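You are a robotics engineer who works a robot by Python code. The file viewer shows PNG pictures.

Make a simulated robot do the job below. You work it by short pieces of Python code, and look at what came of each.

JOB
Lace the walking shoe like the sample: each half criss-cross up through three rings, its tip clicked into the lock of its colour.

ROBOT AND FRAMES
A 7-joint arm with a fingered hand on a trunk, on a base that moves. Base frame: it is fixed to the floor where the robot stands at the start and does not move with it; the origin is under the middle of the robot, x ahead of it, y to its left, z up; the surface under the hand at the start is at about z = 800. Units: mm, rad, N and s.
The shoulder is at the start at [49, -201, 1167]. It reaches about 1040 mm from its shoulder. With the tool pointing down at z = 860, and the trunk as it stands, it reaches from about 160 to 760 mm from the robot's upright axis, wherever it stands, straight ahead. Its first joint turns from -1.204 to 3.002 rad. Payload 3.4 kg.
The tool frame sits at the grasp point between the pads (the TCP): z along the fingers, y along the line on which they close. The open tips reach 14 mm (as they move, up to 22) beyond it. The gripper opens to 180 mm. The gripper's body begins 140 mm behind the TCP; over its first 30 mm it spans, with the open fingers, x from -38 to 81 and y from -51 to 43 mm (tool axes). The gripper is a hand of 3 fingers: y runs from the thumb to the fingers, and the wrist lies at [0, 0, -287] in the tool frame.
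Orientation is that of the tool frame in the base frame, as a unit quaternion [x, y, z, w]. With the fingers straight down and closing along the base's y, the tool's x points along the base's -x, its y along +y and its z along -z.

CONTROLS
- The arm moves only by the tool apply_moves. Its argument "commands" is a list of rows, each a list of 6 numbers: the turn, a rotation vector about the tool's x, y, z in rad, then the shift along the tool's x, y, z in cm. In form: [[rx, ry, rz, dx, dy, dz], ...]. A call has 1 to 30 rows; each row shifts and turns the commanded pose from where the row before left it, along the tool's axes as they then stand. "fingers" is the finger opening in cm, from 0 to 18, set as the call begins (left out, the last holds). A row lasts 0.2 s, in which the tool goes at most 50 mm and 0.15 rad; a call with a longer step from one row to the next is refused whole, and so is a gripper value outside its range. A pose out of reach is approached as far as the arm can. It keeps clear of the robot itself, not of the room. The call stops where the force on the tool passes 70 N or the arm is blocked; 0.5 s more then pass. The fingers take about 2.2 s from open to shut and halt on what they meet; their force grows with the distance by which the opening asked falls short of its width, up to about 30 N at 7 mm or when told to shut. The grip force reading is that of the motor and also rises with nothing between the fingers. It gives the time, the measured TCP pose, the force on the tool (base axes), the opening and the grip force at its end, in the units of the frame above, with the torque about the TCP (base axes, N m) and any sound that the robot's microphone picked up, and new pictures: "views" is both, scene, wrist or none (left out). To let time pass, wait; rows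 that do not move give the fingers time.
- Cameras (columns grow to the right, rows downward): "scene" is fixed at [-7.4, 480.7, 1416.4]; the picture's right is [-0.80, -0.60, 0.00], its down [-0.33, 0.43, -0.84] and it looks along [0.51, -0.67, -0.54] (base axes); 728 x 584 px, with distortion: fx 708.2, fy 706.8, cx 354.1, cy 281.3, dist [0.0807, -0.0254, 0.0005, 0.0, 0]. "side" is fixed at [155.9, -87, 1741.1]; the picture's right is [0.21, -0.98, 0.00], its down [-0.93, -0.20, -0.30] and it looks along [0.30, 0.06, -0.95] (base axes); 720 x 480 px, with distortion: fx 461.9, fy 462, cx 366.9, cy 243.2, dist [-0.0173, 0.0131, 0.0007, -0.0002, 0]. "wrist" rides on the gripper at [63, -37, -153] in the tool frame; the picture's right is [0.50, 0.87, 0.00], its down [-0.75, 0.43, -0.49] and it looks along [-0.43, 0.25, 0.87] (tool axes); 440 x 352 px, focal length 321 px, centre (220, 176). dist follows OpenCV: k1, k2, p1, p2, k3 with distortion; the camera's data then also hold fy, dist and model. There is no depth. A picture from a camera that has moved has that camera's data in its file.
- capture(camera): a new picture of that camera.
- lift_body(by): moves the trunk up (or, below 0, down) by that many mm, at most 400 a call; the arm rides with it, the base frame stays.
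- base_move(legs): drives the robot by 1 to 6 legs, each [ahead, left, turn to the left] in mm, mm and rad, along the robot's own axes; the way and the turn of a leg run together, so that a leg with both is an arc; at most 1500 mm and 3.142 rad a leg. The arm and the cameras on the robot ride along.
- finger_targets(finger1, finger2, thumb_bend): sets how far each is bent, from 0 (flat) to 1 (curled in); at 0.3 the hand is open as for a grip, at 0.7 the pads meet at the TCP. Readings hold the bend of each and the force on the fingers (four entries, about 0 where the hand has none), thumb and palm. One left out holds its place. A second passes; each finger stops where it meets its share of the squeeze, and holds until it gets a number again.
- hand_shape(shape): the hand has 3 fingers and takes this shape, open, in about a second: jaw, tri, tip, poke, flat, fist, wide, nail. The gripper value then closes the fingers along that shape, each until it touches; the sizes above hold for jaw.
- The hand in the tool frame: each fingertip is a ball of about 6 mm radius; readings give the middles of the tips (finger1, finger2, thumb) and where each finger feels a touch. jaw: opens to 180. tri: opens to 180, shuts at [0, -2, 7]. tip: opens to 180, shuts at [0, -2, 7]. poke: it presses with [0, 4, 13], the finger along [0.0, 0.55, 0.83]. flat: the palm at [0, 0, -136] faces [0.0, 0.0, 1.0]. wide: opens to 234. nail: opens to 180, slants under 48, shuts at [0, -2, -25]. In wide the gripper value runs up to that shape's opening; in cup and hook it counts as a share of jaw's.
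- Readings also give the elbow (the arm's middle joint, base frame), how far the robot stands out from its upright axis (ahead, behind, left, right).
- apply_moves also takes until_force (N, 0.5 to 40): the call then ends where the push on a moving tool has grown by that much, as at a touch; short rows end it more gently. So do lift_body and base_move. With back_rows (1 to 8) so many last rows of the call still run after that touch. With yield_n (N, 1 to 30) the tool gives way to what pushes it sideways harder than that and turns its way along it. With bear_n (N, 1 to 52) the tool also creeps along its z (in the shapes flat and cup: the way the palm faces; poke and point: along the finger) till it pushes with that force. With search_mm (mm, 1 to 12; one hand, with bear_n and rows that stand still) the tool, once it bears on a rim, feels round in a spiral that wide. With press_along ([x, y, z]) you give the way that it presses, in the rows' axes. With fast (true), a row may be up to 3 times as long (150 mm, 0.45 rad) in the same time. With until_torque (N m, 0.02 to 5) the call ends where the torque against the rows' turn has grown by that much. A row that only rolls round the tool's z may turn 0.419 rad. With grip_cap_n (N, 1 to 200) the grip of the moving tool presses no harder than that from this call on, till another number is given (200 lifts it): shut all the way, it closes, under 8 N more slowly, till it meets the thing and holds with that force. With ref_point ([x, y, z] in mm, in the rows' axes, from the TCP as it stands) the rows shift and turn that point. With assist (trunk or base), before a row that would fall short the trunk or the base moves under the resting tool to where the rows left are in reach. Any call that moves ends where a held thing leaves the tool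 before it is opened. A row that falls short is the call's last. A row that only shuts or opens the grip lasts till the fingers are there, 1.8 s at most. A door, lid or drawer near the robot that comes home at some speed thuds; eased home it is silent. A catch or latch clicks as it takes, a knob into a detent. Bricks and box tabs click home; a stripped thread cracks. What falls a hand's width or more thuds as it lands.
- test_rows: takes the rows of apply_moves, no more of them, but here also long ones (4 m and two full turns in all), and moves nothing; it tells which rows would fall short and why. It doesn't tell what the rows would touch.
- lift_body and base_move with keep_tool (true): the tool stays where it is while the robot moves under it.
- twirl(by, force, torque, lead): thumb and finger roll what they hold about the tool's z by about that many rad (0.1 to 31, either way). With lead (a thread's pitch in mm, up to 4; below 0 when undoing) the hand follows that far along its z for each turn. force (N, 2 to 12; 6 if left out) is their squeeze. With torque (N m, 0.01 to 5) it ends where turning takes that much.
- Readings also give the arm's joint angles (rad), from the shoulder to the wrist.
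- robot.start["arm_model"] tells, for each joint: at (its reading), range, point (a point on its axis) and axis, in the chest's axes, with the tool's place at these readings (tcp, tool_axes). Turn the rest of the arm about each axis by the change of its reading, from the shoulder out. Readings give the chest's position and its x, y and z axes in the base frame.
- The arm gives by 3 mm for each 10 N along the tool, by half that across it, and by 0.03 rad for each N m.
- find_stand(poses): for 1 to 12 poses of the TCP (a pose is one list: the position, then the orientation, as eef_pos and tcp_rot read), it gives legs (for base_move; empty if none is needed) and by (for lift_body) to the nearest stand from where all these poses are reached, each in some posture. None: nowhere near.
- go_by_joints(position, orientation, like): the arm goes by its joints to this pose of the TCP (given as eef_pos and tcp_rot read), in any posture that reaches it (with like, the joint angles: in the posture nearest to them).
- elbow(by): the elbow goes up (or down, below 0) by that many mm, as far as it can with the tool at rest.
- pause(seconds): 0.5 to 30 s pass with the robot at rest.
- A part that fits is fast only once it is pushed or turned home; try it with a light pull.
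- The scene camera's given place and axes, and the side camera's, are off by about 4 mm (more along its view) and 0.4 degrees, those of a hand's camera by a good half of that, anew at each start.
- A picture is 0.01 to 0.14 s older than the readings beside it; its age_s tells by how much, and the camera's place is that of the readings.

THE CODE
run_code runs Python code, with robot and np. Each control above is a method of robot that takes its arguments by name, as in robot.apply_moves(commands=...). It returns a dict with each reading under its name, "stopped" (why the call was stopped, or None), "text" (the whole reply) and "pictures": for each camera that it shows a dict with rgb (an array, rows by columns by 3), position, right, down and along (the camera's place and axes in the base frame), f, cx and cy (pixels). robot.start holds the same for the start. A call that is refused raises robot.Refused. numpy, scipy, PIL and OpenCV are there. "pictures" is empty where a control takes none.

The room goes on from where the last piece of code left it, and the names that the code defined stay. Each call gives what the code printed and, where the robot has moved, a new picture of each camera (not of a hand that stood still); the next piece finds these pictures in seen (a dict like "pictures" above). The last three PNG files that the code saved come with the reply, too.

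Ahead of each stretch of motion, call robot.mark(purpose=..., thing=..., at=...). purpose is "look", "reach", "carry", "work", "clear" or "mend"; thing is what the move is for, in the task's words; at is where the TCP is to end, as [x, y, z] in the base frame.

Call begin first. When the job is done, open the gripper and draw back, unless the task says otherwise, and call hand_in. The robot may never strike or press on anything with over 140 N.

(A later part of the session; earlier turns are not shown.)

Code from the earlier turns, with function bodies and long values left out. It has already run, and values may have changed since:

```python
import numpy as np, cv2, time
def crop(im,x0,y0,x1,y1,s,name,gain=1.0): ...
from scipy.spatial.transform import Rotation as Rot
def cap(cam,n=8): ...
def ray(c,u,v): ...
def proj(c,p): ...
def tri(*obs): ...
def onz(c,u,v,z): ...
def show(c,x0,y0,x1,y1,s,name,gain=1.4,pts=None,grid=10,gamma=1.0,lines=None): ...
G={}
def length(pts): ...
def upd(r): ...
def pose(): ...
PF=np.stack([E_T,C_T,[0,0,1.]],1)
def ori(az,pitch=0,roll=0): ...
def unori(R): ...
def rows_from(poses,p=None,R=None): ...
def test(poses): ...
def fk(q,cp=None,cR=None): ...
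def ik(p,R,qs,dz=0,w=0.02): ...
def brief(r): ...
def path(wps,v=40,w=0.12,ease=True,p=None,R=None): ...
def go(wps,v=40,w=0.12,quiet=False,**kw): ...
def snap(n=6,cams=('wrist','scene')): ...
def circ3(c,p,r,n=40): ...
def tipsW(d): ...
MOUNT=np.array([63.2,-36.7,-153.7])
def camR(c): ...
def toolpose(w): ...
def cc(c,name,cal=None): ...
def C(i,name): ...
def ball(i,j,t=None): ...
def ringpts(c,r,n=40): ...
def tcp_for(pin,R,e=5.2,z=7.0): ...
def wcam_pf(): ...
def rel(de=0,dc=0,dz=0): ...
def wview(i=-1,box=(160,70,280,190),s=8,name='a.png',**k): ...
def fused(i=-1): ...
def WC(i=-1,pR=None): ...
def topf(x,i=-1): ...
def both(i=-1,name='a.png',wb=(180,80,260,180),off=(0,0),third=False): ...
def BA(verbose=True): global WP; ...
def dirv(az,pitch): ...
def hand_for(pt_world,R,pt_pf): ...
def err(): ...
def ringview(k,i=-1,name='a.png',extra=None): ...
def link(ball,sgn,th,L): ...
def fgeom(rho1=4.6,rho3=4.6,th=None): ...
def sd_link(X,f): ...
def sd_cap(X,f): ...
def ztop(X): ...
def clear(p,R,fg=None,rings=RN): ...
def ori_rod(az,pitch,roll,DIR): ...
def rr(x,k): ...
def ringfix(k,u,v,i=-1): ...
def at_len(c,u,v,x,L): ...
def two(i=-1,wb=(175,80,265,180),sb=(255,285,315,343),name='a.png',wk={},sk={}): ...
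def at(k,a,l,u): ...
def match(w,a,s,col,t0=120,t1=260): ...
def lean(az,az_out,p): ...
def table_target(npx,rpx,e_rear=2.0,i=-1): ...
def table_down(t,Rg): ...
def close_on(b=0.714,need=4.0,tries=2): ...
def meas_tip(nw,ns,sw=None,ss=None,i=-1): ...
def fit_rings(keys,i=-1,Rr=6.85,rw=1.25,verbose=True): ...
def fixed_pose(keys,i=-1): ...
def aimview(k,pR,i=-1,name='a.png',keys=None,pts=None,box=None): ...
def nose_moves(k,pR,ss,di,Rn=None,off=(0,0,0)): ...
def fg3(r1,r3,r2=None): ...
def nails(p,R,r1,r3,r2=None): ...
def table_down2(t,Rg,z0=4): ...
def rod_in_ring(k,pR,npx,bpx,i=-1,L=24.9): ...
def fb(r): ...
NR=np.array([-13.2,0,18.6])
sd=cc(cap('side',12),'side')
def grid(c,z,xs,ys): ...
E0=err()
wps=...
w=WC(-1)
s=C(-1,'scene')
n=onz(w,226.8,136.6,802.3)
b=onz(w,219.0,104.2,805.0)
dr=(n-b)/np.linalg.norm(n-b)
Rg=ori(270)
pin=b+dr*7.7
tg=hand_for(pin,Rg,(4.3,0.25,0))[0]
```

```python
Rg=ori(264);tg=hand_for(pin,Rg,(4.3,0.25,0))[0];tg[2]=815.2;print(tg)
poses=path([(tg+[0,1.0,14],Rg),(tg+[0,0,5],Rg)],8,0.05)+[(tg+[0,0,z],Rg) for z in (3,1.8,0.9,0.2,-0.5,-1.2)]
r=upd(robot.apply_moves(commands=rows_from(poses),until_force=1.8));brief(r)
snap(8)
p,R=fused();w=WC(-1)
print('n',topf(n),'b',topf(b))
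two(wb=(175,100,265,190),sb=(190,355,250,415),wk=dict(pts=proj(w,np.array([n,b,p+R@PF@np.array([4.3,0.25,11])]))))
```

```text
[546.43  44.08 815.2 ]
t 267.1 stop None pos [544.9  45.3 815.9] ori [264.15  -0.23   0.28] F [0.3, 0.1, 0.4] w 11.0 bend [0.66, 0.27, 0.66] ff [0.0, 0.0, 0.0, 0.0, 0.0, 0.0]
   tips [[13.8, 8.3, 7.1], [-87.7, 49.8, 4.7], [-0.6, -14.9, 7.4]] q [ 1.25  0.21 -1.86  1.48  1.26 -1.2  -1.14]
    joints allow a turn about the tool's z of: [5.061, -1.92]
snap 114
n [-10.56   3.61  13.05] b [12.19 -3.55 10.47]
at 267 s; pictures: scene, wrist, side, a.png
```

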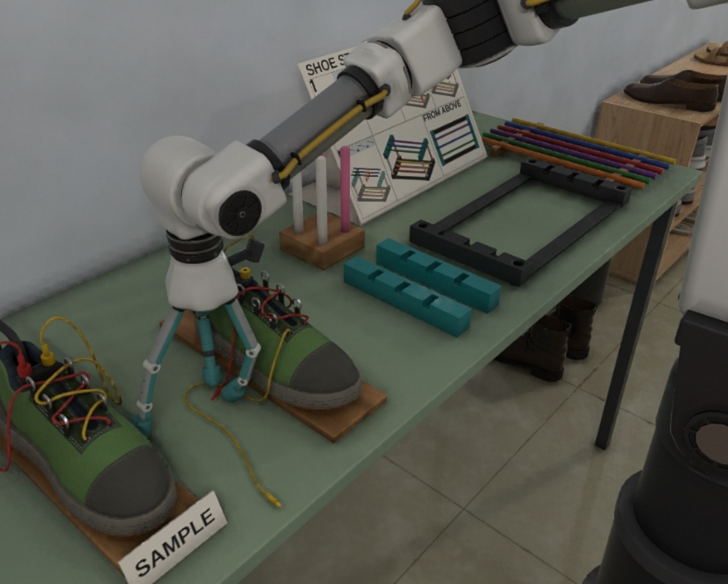

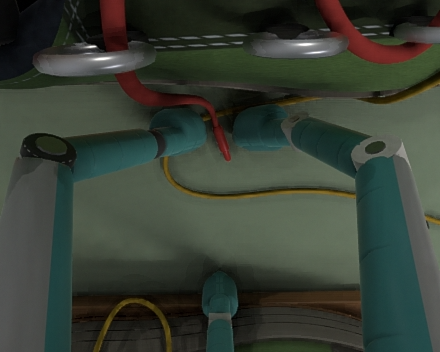

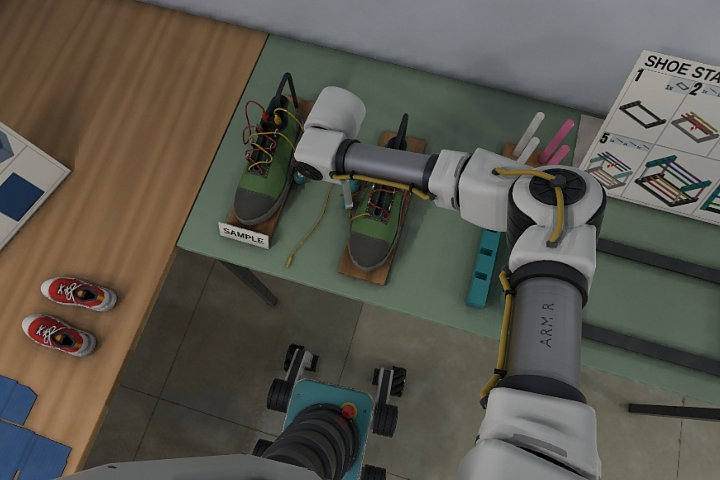

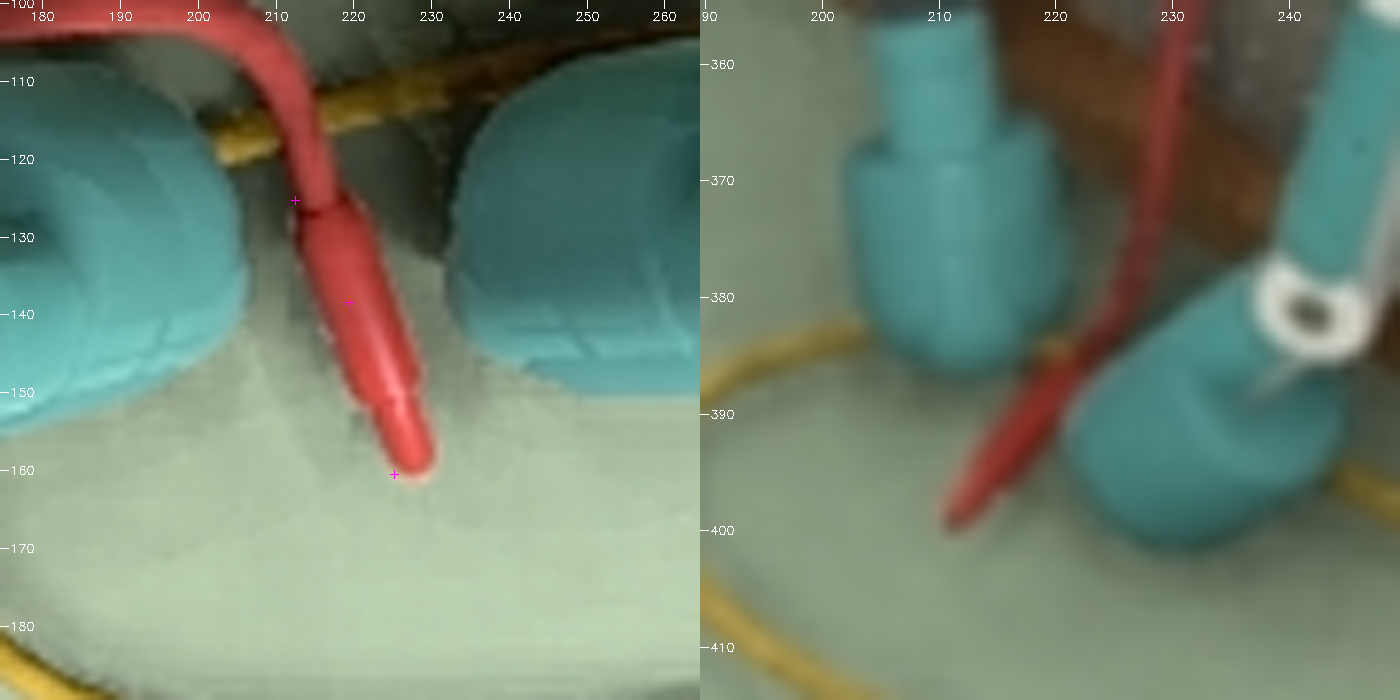

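```python
p,R=pose()
r=upd(robot.apply_moves(commands=rows_from([(p+[0,0,z],R) for z in (-0.5,-1.0,-1.5)]),until_force=1.5));brief(r)
```

```text
t 268.4 stop stopped in row 3: the force on the tool changed by as much as was asked; the commanded pose now lies on the row's line, as far along as the tool got pos [545.4  45.4 815.5] ori [264.15  -0.16   0.38] F [-0.5, -0.5, 1.5] w 11.2 bend [0.66, 0.27, 0.66] ff [1.3, 0.0, 0.0, 0.0, 0.0, 0.0]
   tips [[13.8, 8.3, 7.1], [-87.7, 49.8, 4.7], [-0.6, -14.9, 7.4]] q [ 1.26  0.21 -1.88  1.48  1.27 -1.19 -1.14]
    touch: [[11.9, 8.9, 15.3], -, -] | joints allow a turn about the tool's z of: [5.061, -1.92] | stopped in row 3: the force on the tool changed by as much as was asked; the commanded pose now lies on the row's line, as far along as the tool got
at 268 s; pictures: scene, wrist, side
```

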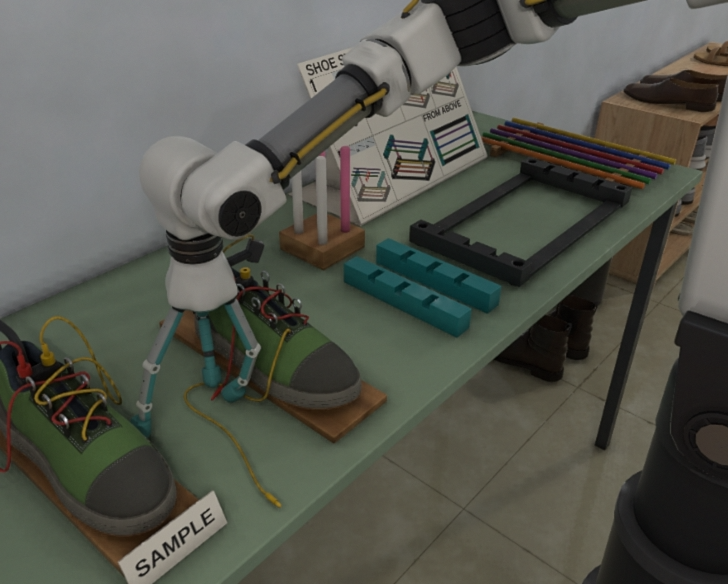

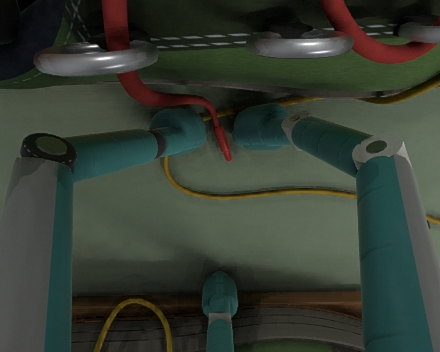

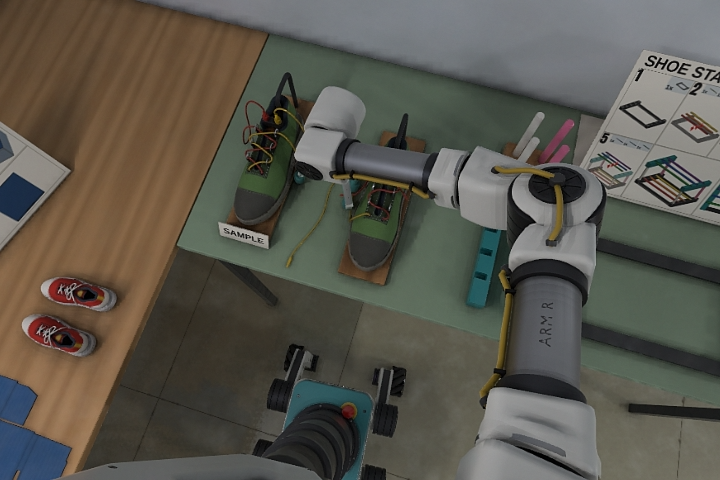

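```python
p,R=pose()
r=upd(robot.apply_moves(commands=rows_from([(p+[0,0,0.9],R)])));fb(r)
r=upd(robot.finger_targets(finger1=0.715,thumb_bend=0.715));fb(r)
snap(8)
two(wb=(175,100,265,190),sb=(190,355,250,415))
```

```text
268.9 None [0.66, 0.27, 0.66] [0.0, 0.1, 0.1, 0.0, 0.0, 0.0] [[6.3, 13.9, 6.5], [-100.9, -0.7, 4.7], [6.9, -13.2, 7.4]] []
270.2 None [0.7, 0.27, 0.71] [5.9, 0.0, 0.0, 0.0, 5.2, 0.1] [[1.1, 5.8, 7.7], [-100.9, -0.7, 4.7], [1.6, -3.4, 6.4]] [[4.0, 3.6, 12.6], None, [4.1, -0.7, 13.3]]
snap 115
at 270 s; pictures: scene, wrist, side, a.png
```

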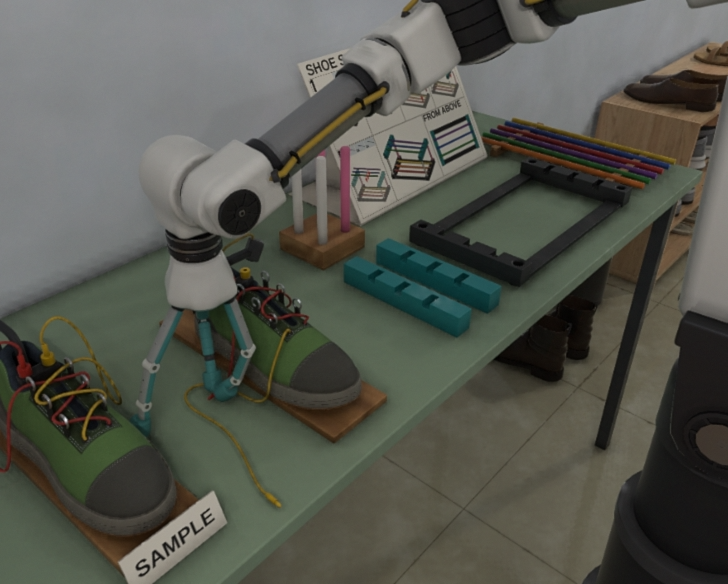

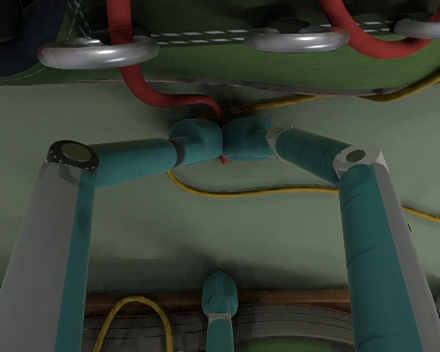

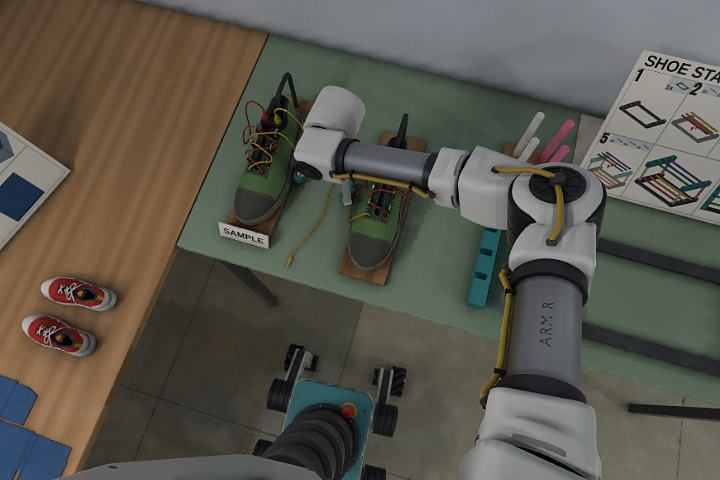

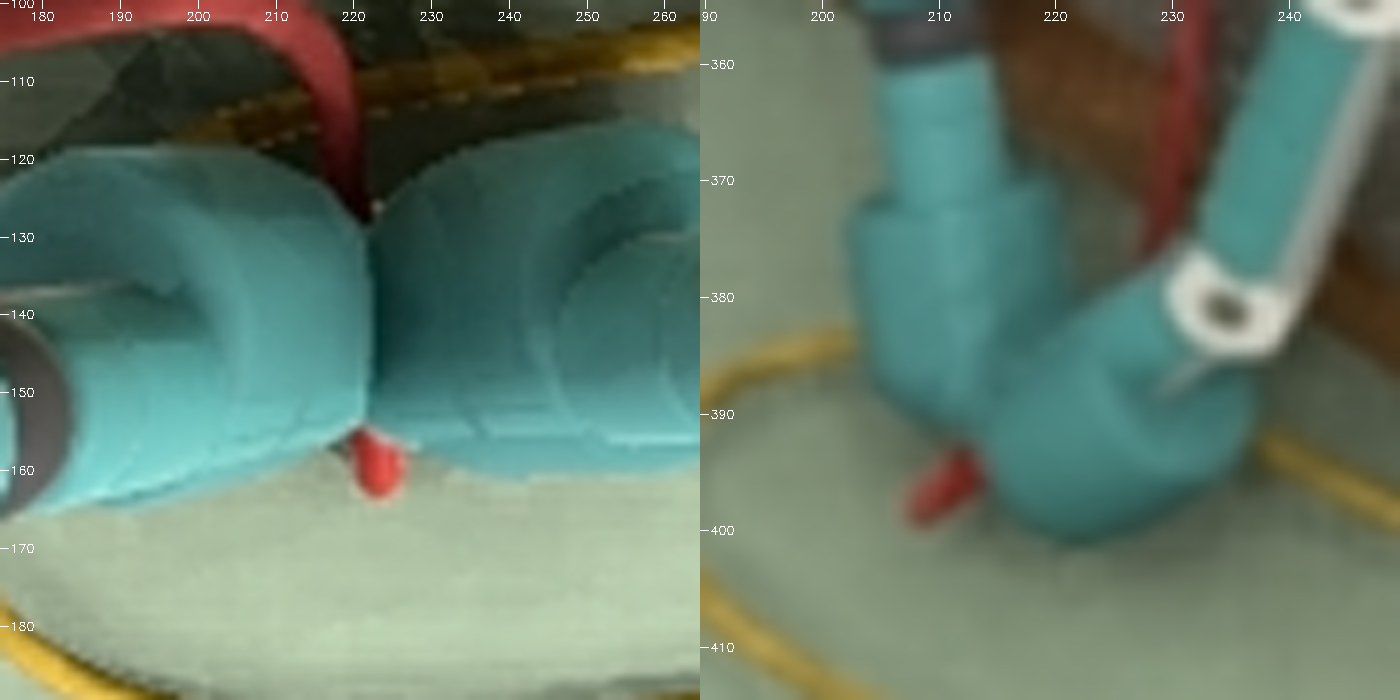

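```python
p,R=pose()
robot.mark(purpose='work',thing='red lace, drawing it snug',at=[float(x) for x in p+[0,6,40]])
r=go([(p+[0,1,6],R),(p+[0,5,24],R)],7,0.1,quiet=True);fb(r)
snap(8)
p,R=fused();u,v=proj(C(-1,'scene'),p+R@PF@NR)
two(wb=(175,100,265,190),sb=(u-25,v-35,u+35,v+25))
```

```text
271.6 None [0.7, 0.27, 0.71] [5.3, 0.0, 0.0, 0.0, 5.1, 0.0] [[1.1, 5.8, 7.7], [-100.9, -0.7, 4.7], [1.6, -3.4, 6.4]] [[4.4, 3.5, 13.0], None, [4.8, -1.9, 13.2]]
snap 116
at 272 s; pictures: scene, wrist, side, a.png
```

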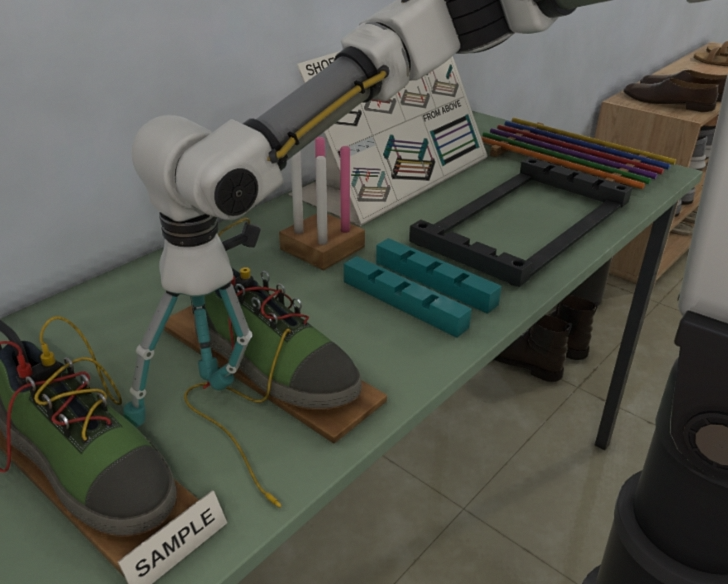

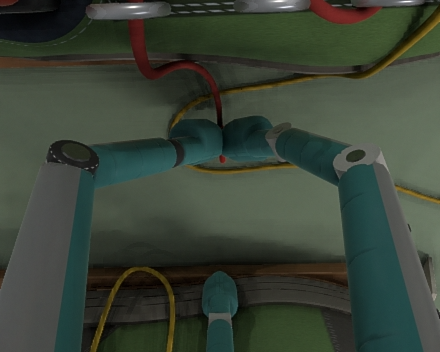

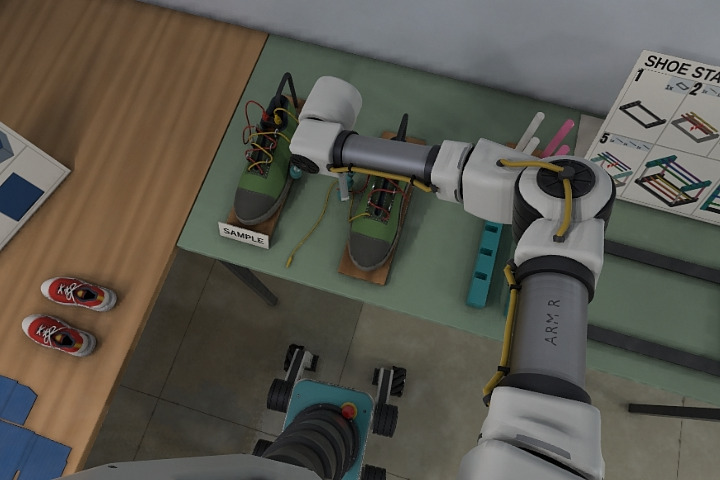

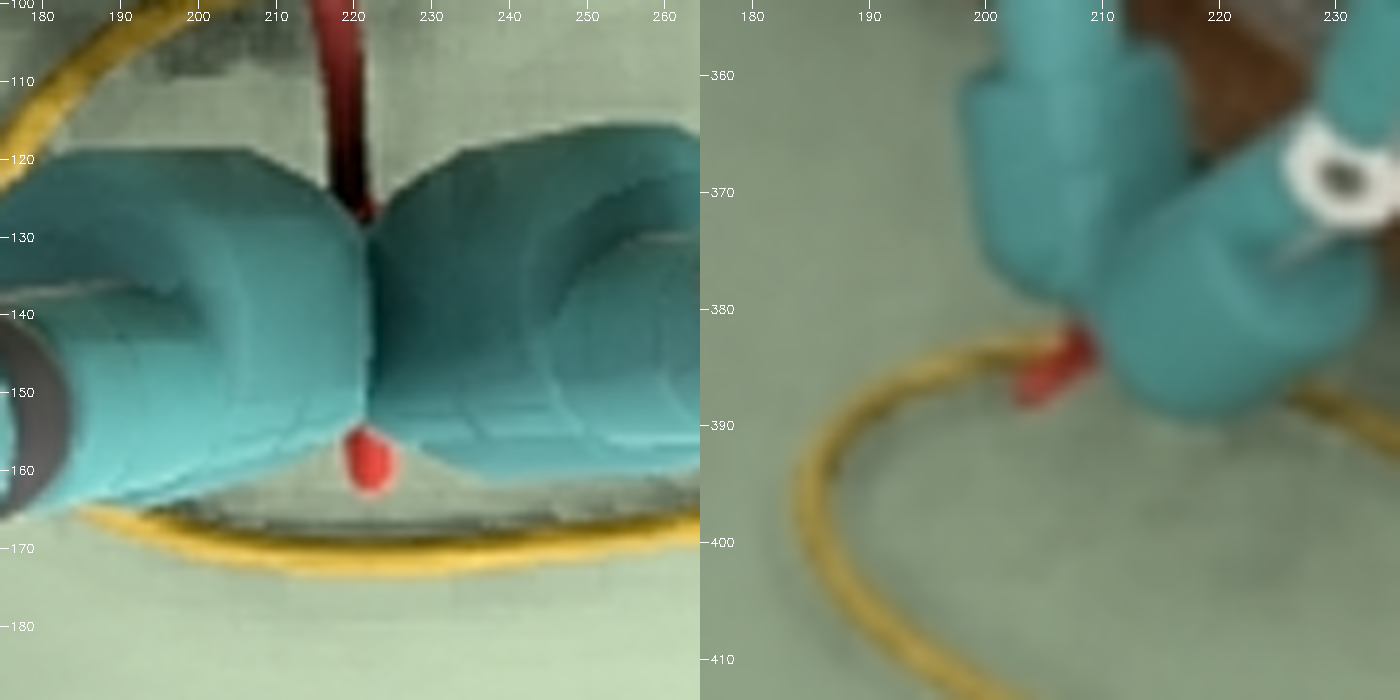

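```python
n0=meas_tip((223.6,163.5),(207.4,399.4),i=115)
n1=meas_tip((222.3,162.7),(202.8,388.1))
def rod_from(npf,rpx,i=-1):
    p,R=fused(i);x=p+R@PF@npf;a,b=at_len(WC(i),*rpx,x,24.6)
    for q in (a,b):
        q=topf(q,i);d=(npf-q)/np.linalg.norm(npf-q);print('rear',q,'dir',d,'tilt',np.degrees(np.arcsin(d[2])))
rod_from(n1,(220.3,125.5))
h=np.array([4.6,0.8,13.4]);d=(n1-h)/np.linalg.norm(n1-h);print(d,np.degrees(np.arcsin(d[2])),np.linalg.norm(n1-h))
```

```text
nose [-13.19   2.68  14.42] [0.0, 0.0]
nose [-12.73   2.2   15.19] [0.4, 0.4]
rear [ 3.31  0.74 33.79] dir [-0.65  0.06 -0.76] tilt -49.11821740974646
rear [11.58  0.73 11.7 ] dir [-0.99  0.06  0.14] tilt 8.139465234286906
[-0.99  0.08  0.1 ] 5.870906683840052 17.476941879097033
at 272 s; pictures: none, as the robot has not moved
```

```python
p,R=pose()
D=dirv(100,-42)
wps=[(np.array([545,52,900.]),ori(268,5)),(np.array([543,62,965.]),ori(273,22)),(G['L3']+D*170,ori(279,42)),(G['L3']+D*232,ori(280,48))]
test(wps)
for q,Q in wps: print(q.round(0),'f2',(q+Q@np.array([-87.7,49.8,4.7])).round(0),'cam',(q+Q@MOUNT).round(0))
```

```text
every row is in reach
fingertips at the last pose, as now bent (base frame): [[519.0, 150.0, 1072.0], [513.0, 217.0, 1149.0], [528.0, 151.0, 1072.0]]
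[545.  52. 900.] f2 [549. 153. 904.] cam [ 542.  -34. 1047.]
[543.  62. 965.] f2 [539. 157. 998.] cam [ 550.  -63. 1080.]
[ 533.  103. 1037.] f2 [ 522.  180. 1101.] cam [ 558.  -53. 1102.]
[ 525.  148. 1078.] f2 [ 513.  218. 1150.] cam [ 554.  -13. 1127.]
at 272 s; pictures: scene, wrist, side
```

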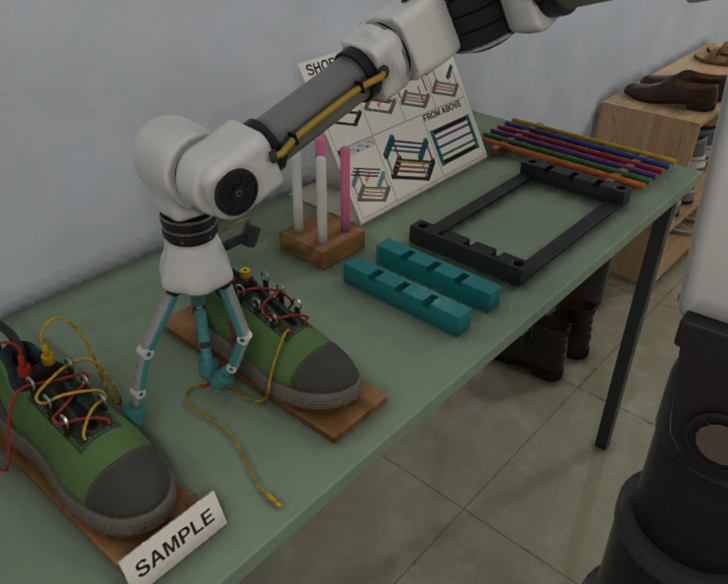

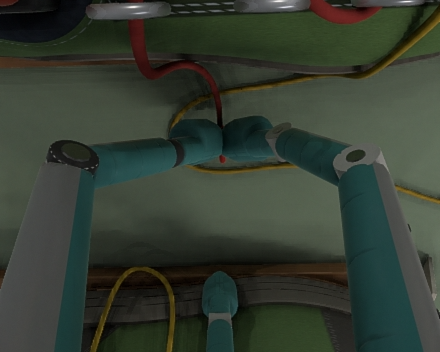

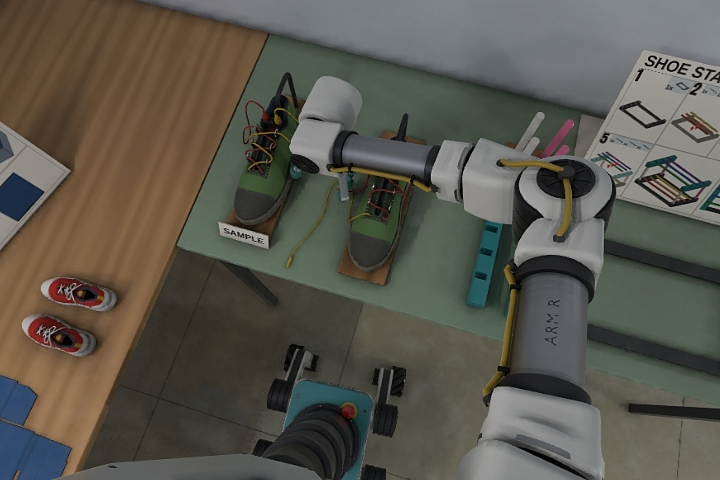

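```python
robot.mark(purpose='work',thing='red lace, drawing it snug',at=[float(x) for x in wps[-1][0]])
r=go(wps,22,0.12,quiet=True);fb(r);print(r['force'],np.linalg.norm(pose()[0]-G['L3']))
snap(6)
s=C(-1,'scene');p,R=fused();u,v=proj(s,p+R@PF@NR)
two(wb=(175,100,265,190),sb=(u-25,v-35,u+35,v+25))
show(s,200,240,340,360,8,'b.png',1.7,gamma=.9,grid=20);
```

```text
274.9 None [0.7, 0.27, 0.71] [5.2, 0.0, 0.0, 0.0, 5.0, 0.2] [[1.1, 5.8, 7.7], [-100.9, -0.7, 4.7], [1.6, -3.4, 6.4]] [[3.8, 3.2, 13.1], None, [4.4, -1.8, 13.6]]
[-0.2, 0.4, 1.0] 230.67845333234683
snap 117
at 275 s; pictures: scene, wrist, side, a.png, b.png
```

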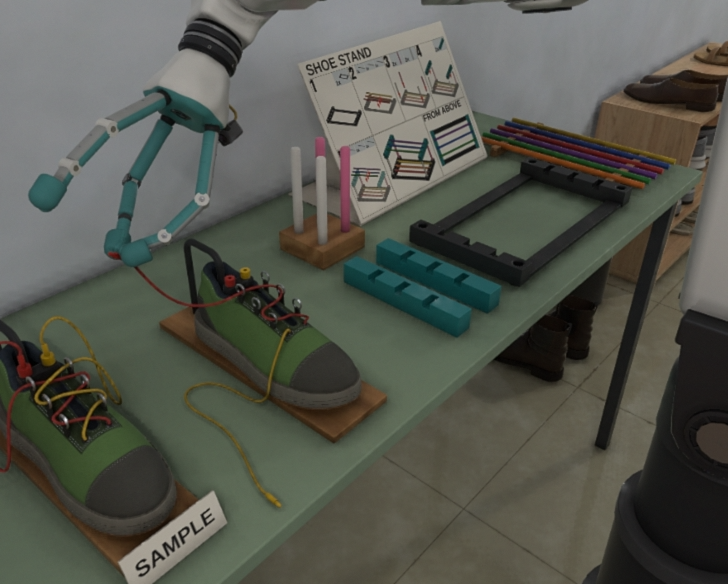

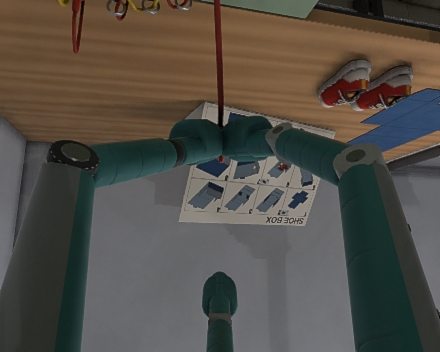

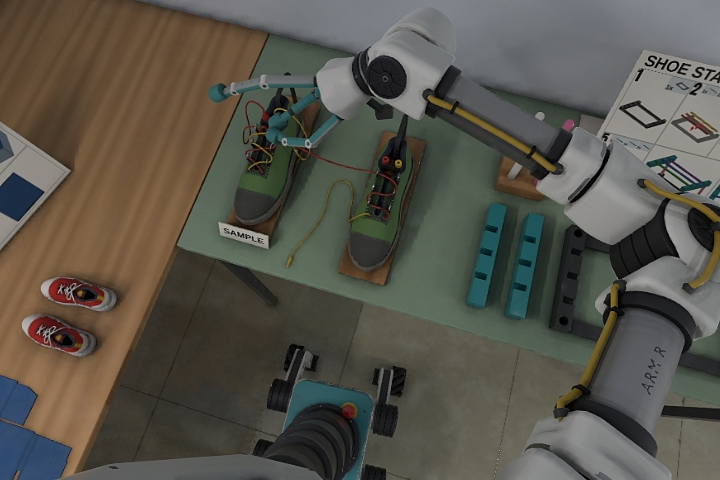

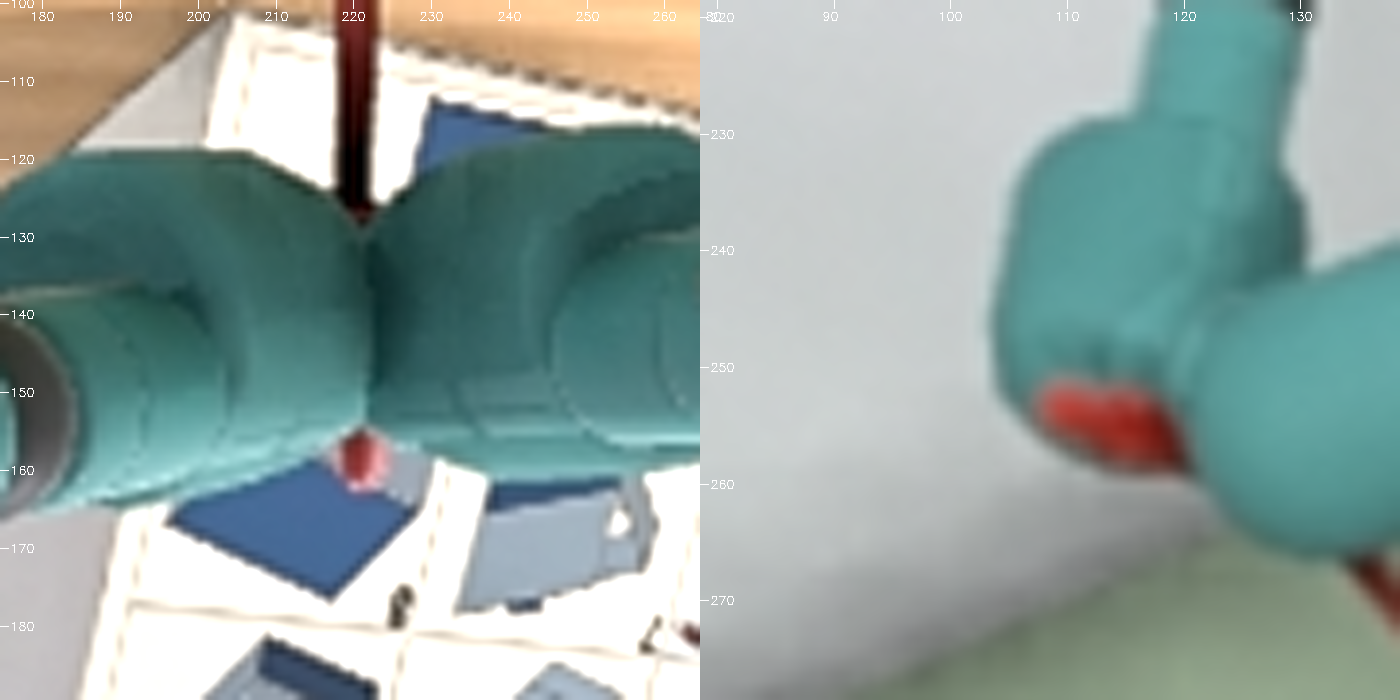

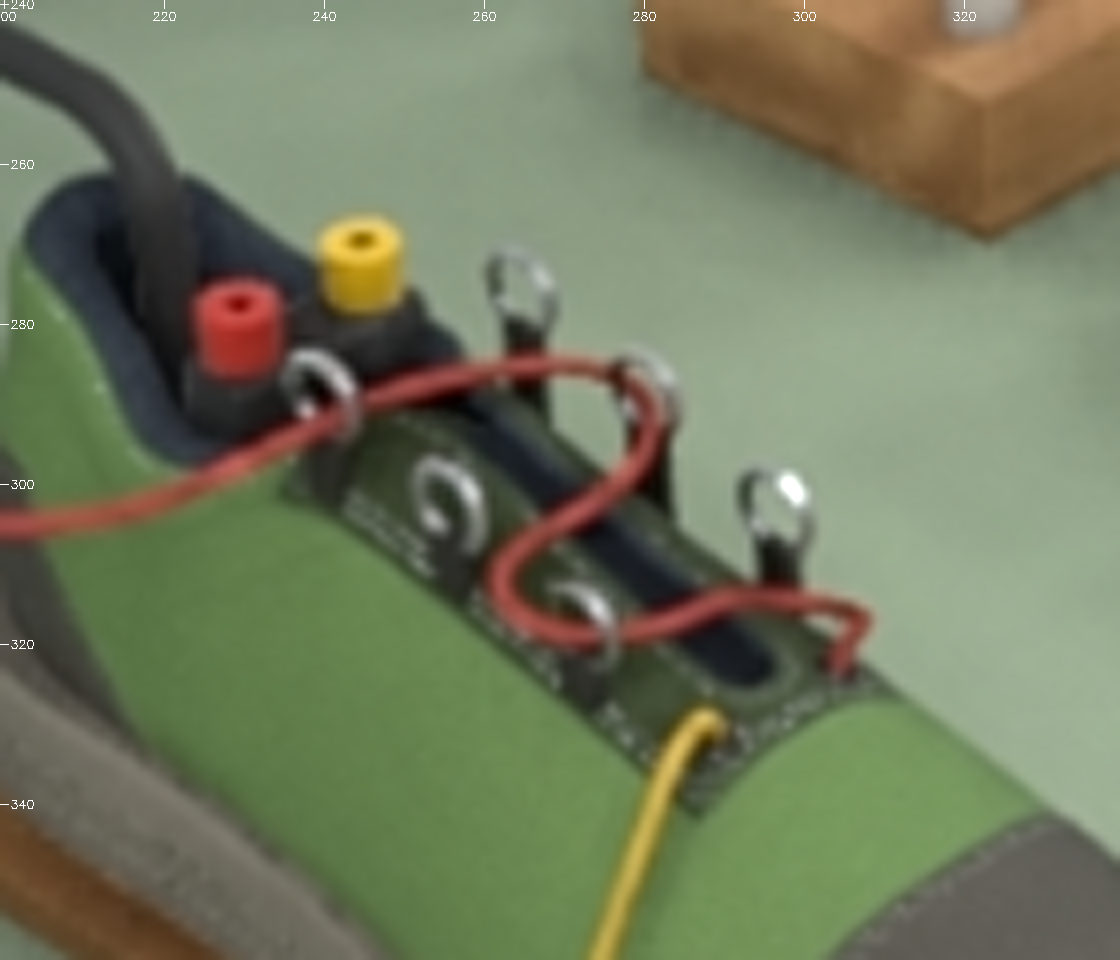

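```python
p,R=pose()
r=upd(robot.apply_moves(commands=rows_from([(p+D*k,R) for k in (4,9,14,18,21)]),until_force=2.0));fb(r);print(r['force'],np.linalg.norm(pose()[0]-G['L3']))
snap(6)
s=C(-1,'scene');p,R=fused();u,v=proj(s,p+R@PF@NR)
two(wb=(175,100,265,190),sb=(u-25,v-35,u+35,v+25))
show(s,200,240,340,360,8,'b.png',1.7,gamma=.9,grid=20);
```

```text
276.5 None [0.7, 0.27, 0.71] [5.2, 0.1, 0.1, 0.0, 5.1, 0.0] [[1.1, 5.8, 7.7], [-100.9, -0.7, 4.7], [1.6, -3.4, 6.4]] [[2.9, 3.5, 12.8], None, [4.6, -2.0, 13.9]]
[-0.1, 0.1, -0.1] 251.2135498927554
snap 118
at 277 s; pictures: scene, wrist, side, a.png, b.png
```

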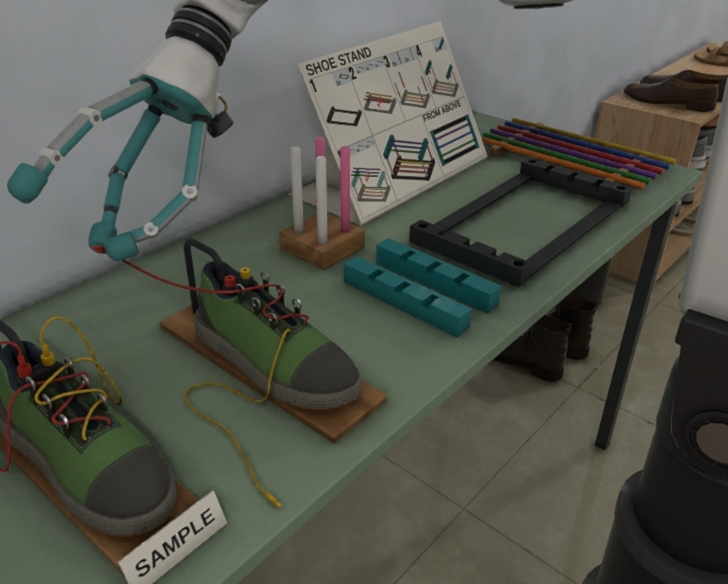

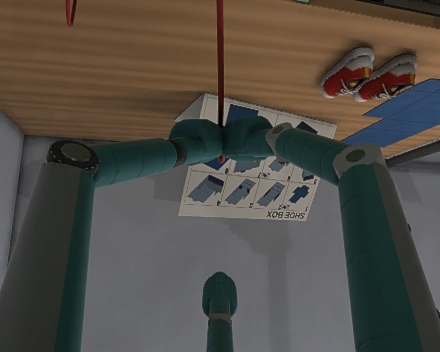

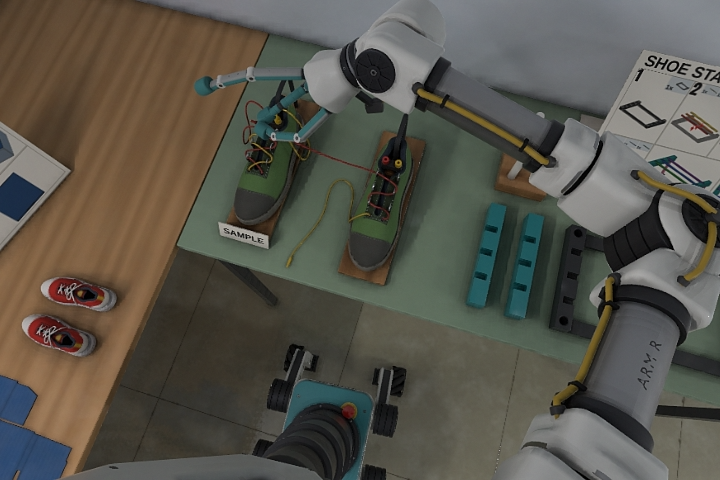

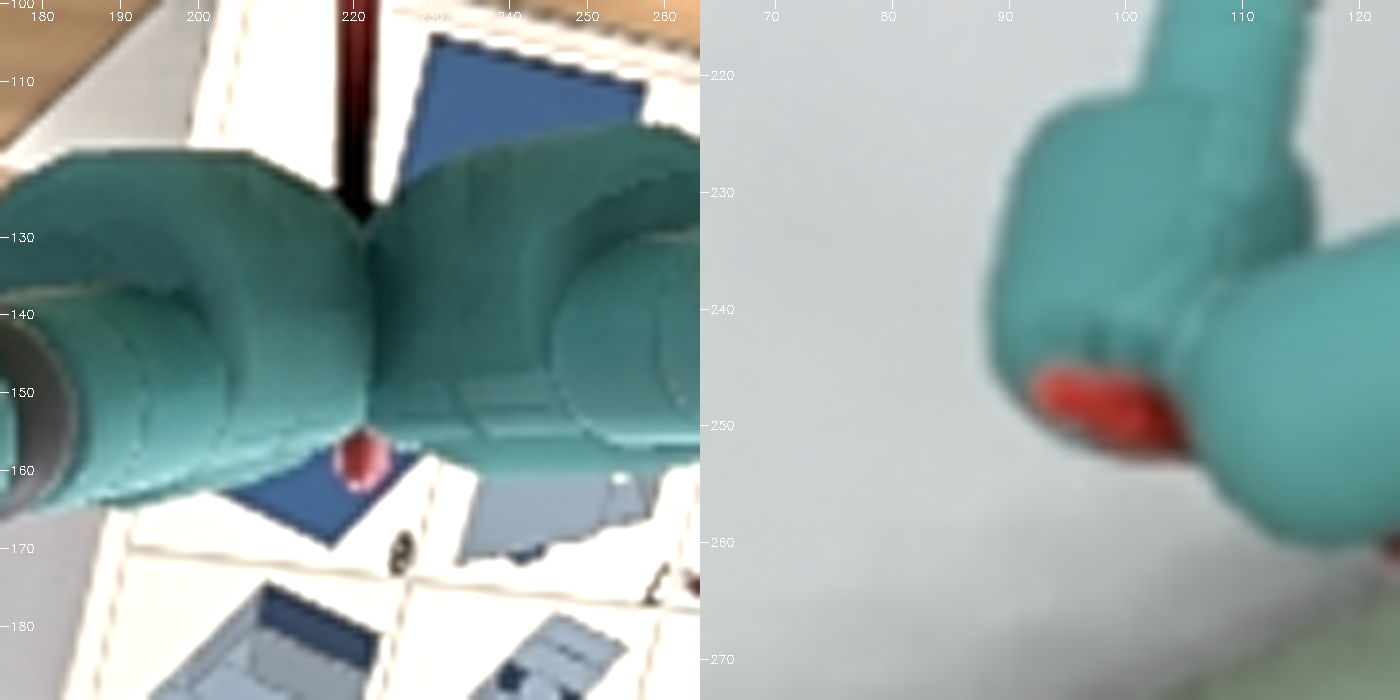

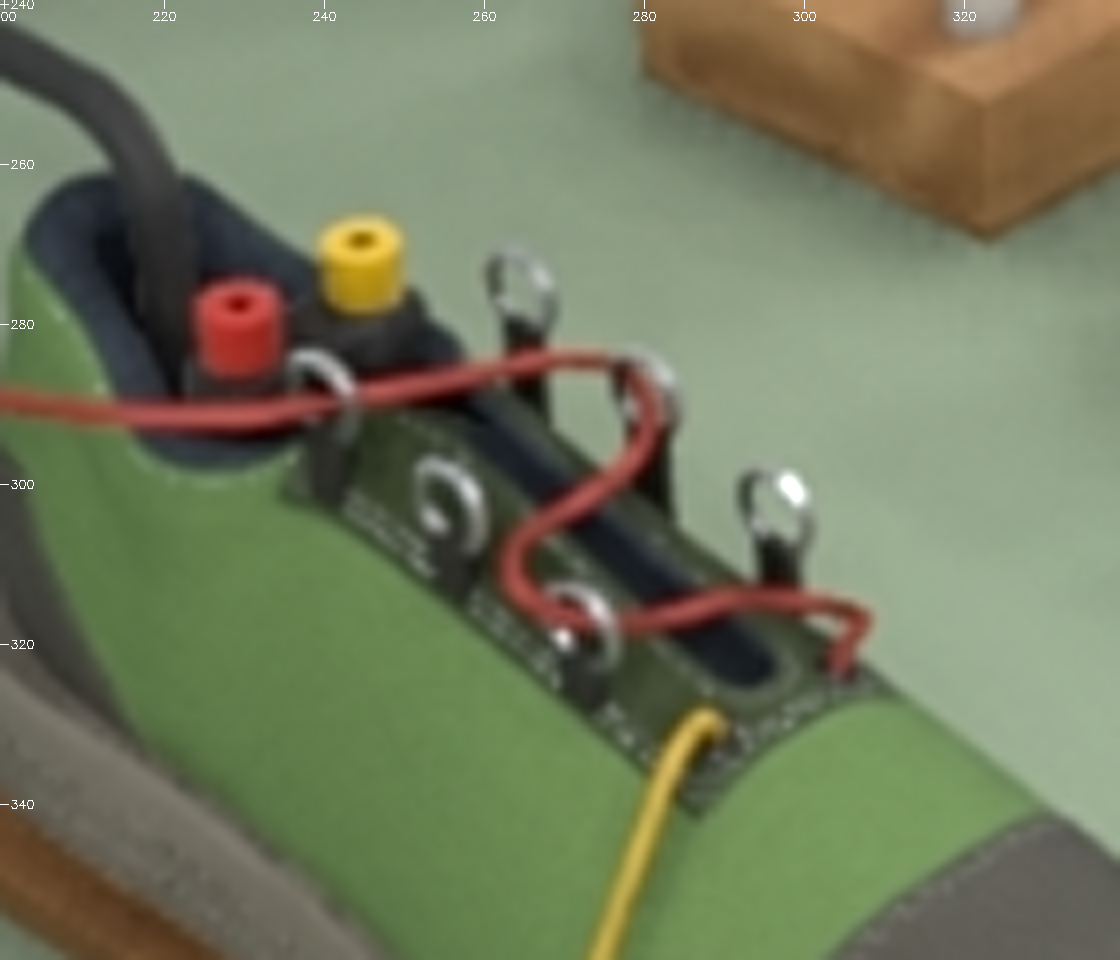

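```python
nn=meas_tip((220.8,162.6),(92.3,246.2))
NR=np.array([-12.7,1.3,15.4])
p,R=pose()
def rollz(R,deg): return R@Rot.from_euler('z',deg,degrees=True).as_matrix()
Rend=ori(84,-47)
wps=[(np.array([535,125,1080.]),rollz(ori(279,46),35)),(np.array([548,95,1072.]),rollz(ori(276,45),100)),(np.array([562,60,1066.]),rollz(ori(272,45),165)),
     (np.array([576,5,1058.]),Rend),hand_for(G['lockR']+[0,-3,85],ori(84,-56),NR),hand_for(G['lockR']+[0,-2,30],ori(84,-68),NR)]
F2=PF@np.array([-133,0,-11.])
for q,Q in path(wps,25,0.145): print(q.round(0),unori(Q).round(0),'f2',(q+Q@F2).round(0),'cam',(q+Q@MOUNT).round(0),'d',round(np.linalg.norm(q-G['L3'])))
r=robot.test_rows(commands=rows_from(wps));print(r['text'])
```

```text
nose [-13.01   0.99  15.18] [0.0, 0.0]
[ 524.  158. 1090.] [273.  48.  -5.] f2 [ 520.  239. 1196.] cam [ 547.   -4. 1138.] d 247
[ 527.  149. 1087.] [262.  46. -13.] f2 [ 542.  232. 1191.] cam [ 538.  -13. 1138.] d 239
[ 530.  141. 1085.] [251.  43. -20.] f2 [ 563.  224. 1184.] cam [ 530.  -21. 1139.] d 231
[ 533.  132. 1082.] [241.  40. -26.] f2 [ 583.  214. 1175.] cam [ 523.  -27. 1141.] d 223
[ 535.  124. 1080.] [232.  35. -32.] f2 [ 603.  202. 1165.] cam [ 516.  -32. 1144.] d 215
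[ 537.  121. 1079.] [224.  31. -36.] f2 [ 620.  192. 1155.] cam [ 508.  -32. 1148.] d 212
[ 538.  117. 1078.] [217.  26. -39.] f2 [ 635.  180. 1144.] cam [ 501.  -31. 1152.] d 209
[ 540.  113. 1077.] [210.  21. -42.] f2 [ 649.  167. 1132.] cam [ 496.  -30. 1157.] d 206
[ 542.  110. 1076.] [203.  16. -44.] f2 [ 660.  152. 1120.] cam [ 491.  -27. 1163.] d 202
[ 543.  106. 1075.] [197.  10. -45.] f2 [ 669.  137. 1106.] cam [ 488.  -24. 1169.] d 199
[ 545.  102. 1074.] [191.   4. -45.] f2 [ 676.  120. 1092.] cam [ 486.  -20. 1176.] d 196
[ 546.   99. 1073.] [185.  -1. -45.] f2 [ 680.  103. 1078.] cam [ 485.  -16. 1183.] d 193
[ 548.   95. 1072.] [179.  -7. -45.] f2 [ 681.   85. 1064.] cam [ 487.  -12. 1189.] d 190
[ 550.   91. 1071.] [173. -12. -44.] f2 [ 679.   67. 1051.] cam [ 489.   -9. 1195.] d 186
[ 551.   87. 1071.] [167. -18. -42.] f2 [ 675.   50. 1038.] cam [ 493.   -6. 1201.] d 183
[ 553.   83. 1070.] [160. -23. -40.] f2 [ 669.   33. 1026.] cam [ 498.   -4. 1206.] d 180
[ 555.   78. 1069.] [153. -28. -37.] f2 [ 660.   17. 1015.] cam [ 505.   -1. 1211.] d 177
[ 556.   74. 1068.] [145. -32. -34.] f2 [ 649.    2. 1005.] cam [ 513.    0. 1215.] d 174
[ 558.   70. 1068.] [136. -36. -29.] f2 [636. -12. 996.] cam [ 521.    1. 1219.] d 171
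[ 560.   66. 1067.] [127. -40. -23.] f2 [621. -24. 990.] cam [ 531.    2. 1222.] d 169
[ 561.   61. 1066.] [116. -42. -17.] f2 [605. -34. 984.] cam [ 541.    1. 1224.] d 166
[ 566.   46. 1064.] [106. -45. -11.] f2 [591. -53. 978.] cam [ 551.  -14. 1223.] d 157
[ 571.   25. 1061.] [ 95. -46.  -6.] f2 [578. -74. 973.] cam [ 560.  -36. 1220.] d 147
[ 576.    4. 1058.] [ 84. -47.   0.] f2 [566. -94. 968.] cam [ 569.  -58. 1216.] d 139
[ 579.  -16. 1044.] [ 84. -51.   0.] f2 [ 570. -108.  947.] cam [ 571.  -90. 1197.] d 124
[ 582.  -36. 1031.] [ 84. -55.  -0.] f2 [ 573. -121.  928.] cam [ 573. -120. 1178.] d 112
[ 583.  -41. 1008.] [ 84. -60.   0.] f2 [ 575. -117.  898.] cam [ 572. -138. 1148.] d 92
[583. -43. 984.] [ 84. -65.  -0.] f2 [ 576. -108.  867.] cam [ 571. -151. 1114.] d 70
[583. -43. 971.] [ 84. -68.   0.] f2 [ 576. -103.  852.] cam [ 570. -158. 1097.] d 60
every row is in reach
fingertips at the last pose, as now bent (base frame): [[589.0, -37.0, 971.0], [580.0, -76.0, 878.0], [580.0, -37.0, 972.0]]
at 277 s; pictures: scene, wrist, side
```

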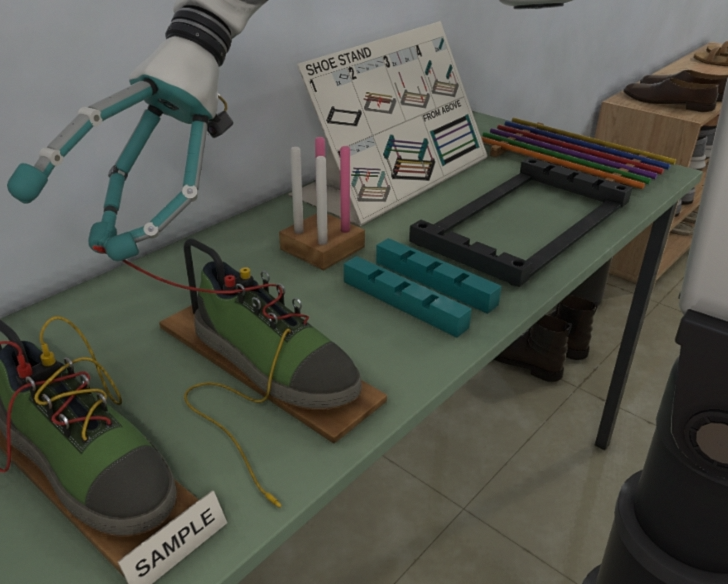

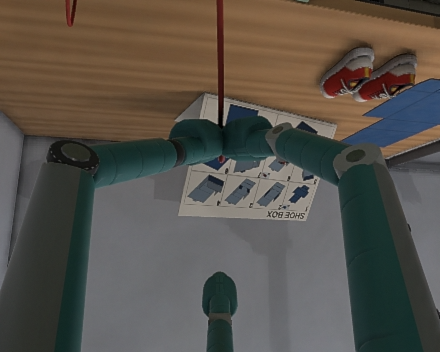

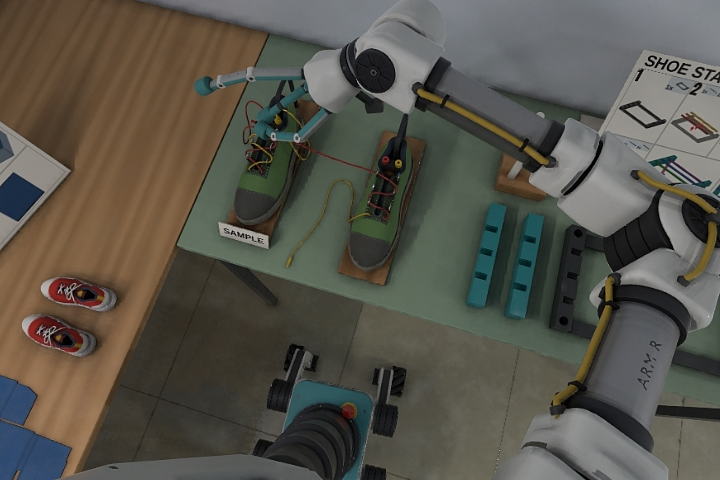

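```python
robot.mark(purpose='carry',thing='red tip to the red lock',at=[float(x) for x in wps[-1][0]])
r=go(wps[:3]+[(np.array([567,42,1064.]),ori(95,-46,-5))],25,0.145,quiet=True);fb(r)
r=upd(robot.finger_targets(finger2=0.03));fb(r)
snap(6)
s=C(-1,'scene');p,R=fused();u,v=proj(s,p+R@PF@NR)
two(wb=(175,100,265,190),sb=(u-25,v-35,u+35,v+25))
```

```text
282.2 None [0.7, 0.27, 0.71] [5.2, 0.0, 0.1, 0.0, 5.1, 0.0] [[1.1, 5.8, 7.7], [-100.9, -0.7, 4.7], [1.6, -3.4, 6.4]] [[3.9, 3.5, 13.9], None, [4.8, -2.4, 12.8]]
283.2 None [0.71, 0.06, 0.71] [3.9, 0.0, 0.1, 0.1, 5.2, 0.0] [[-1.4, 5.8, 6.1], [-130.4, -0.7, -10.2], [1.1, -3.2, 5.6]] [[1.9, 2.9, 11.8], None, [2.9, -1.2, 10.7]]
snap 119
at 284 s; pictures: scene, wrist, side, a.png
```

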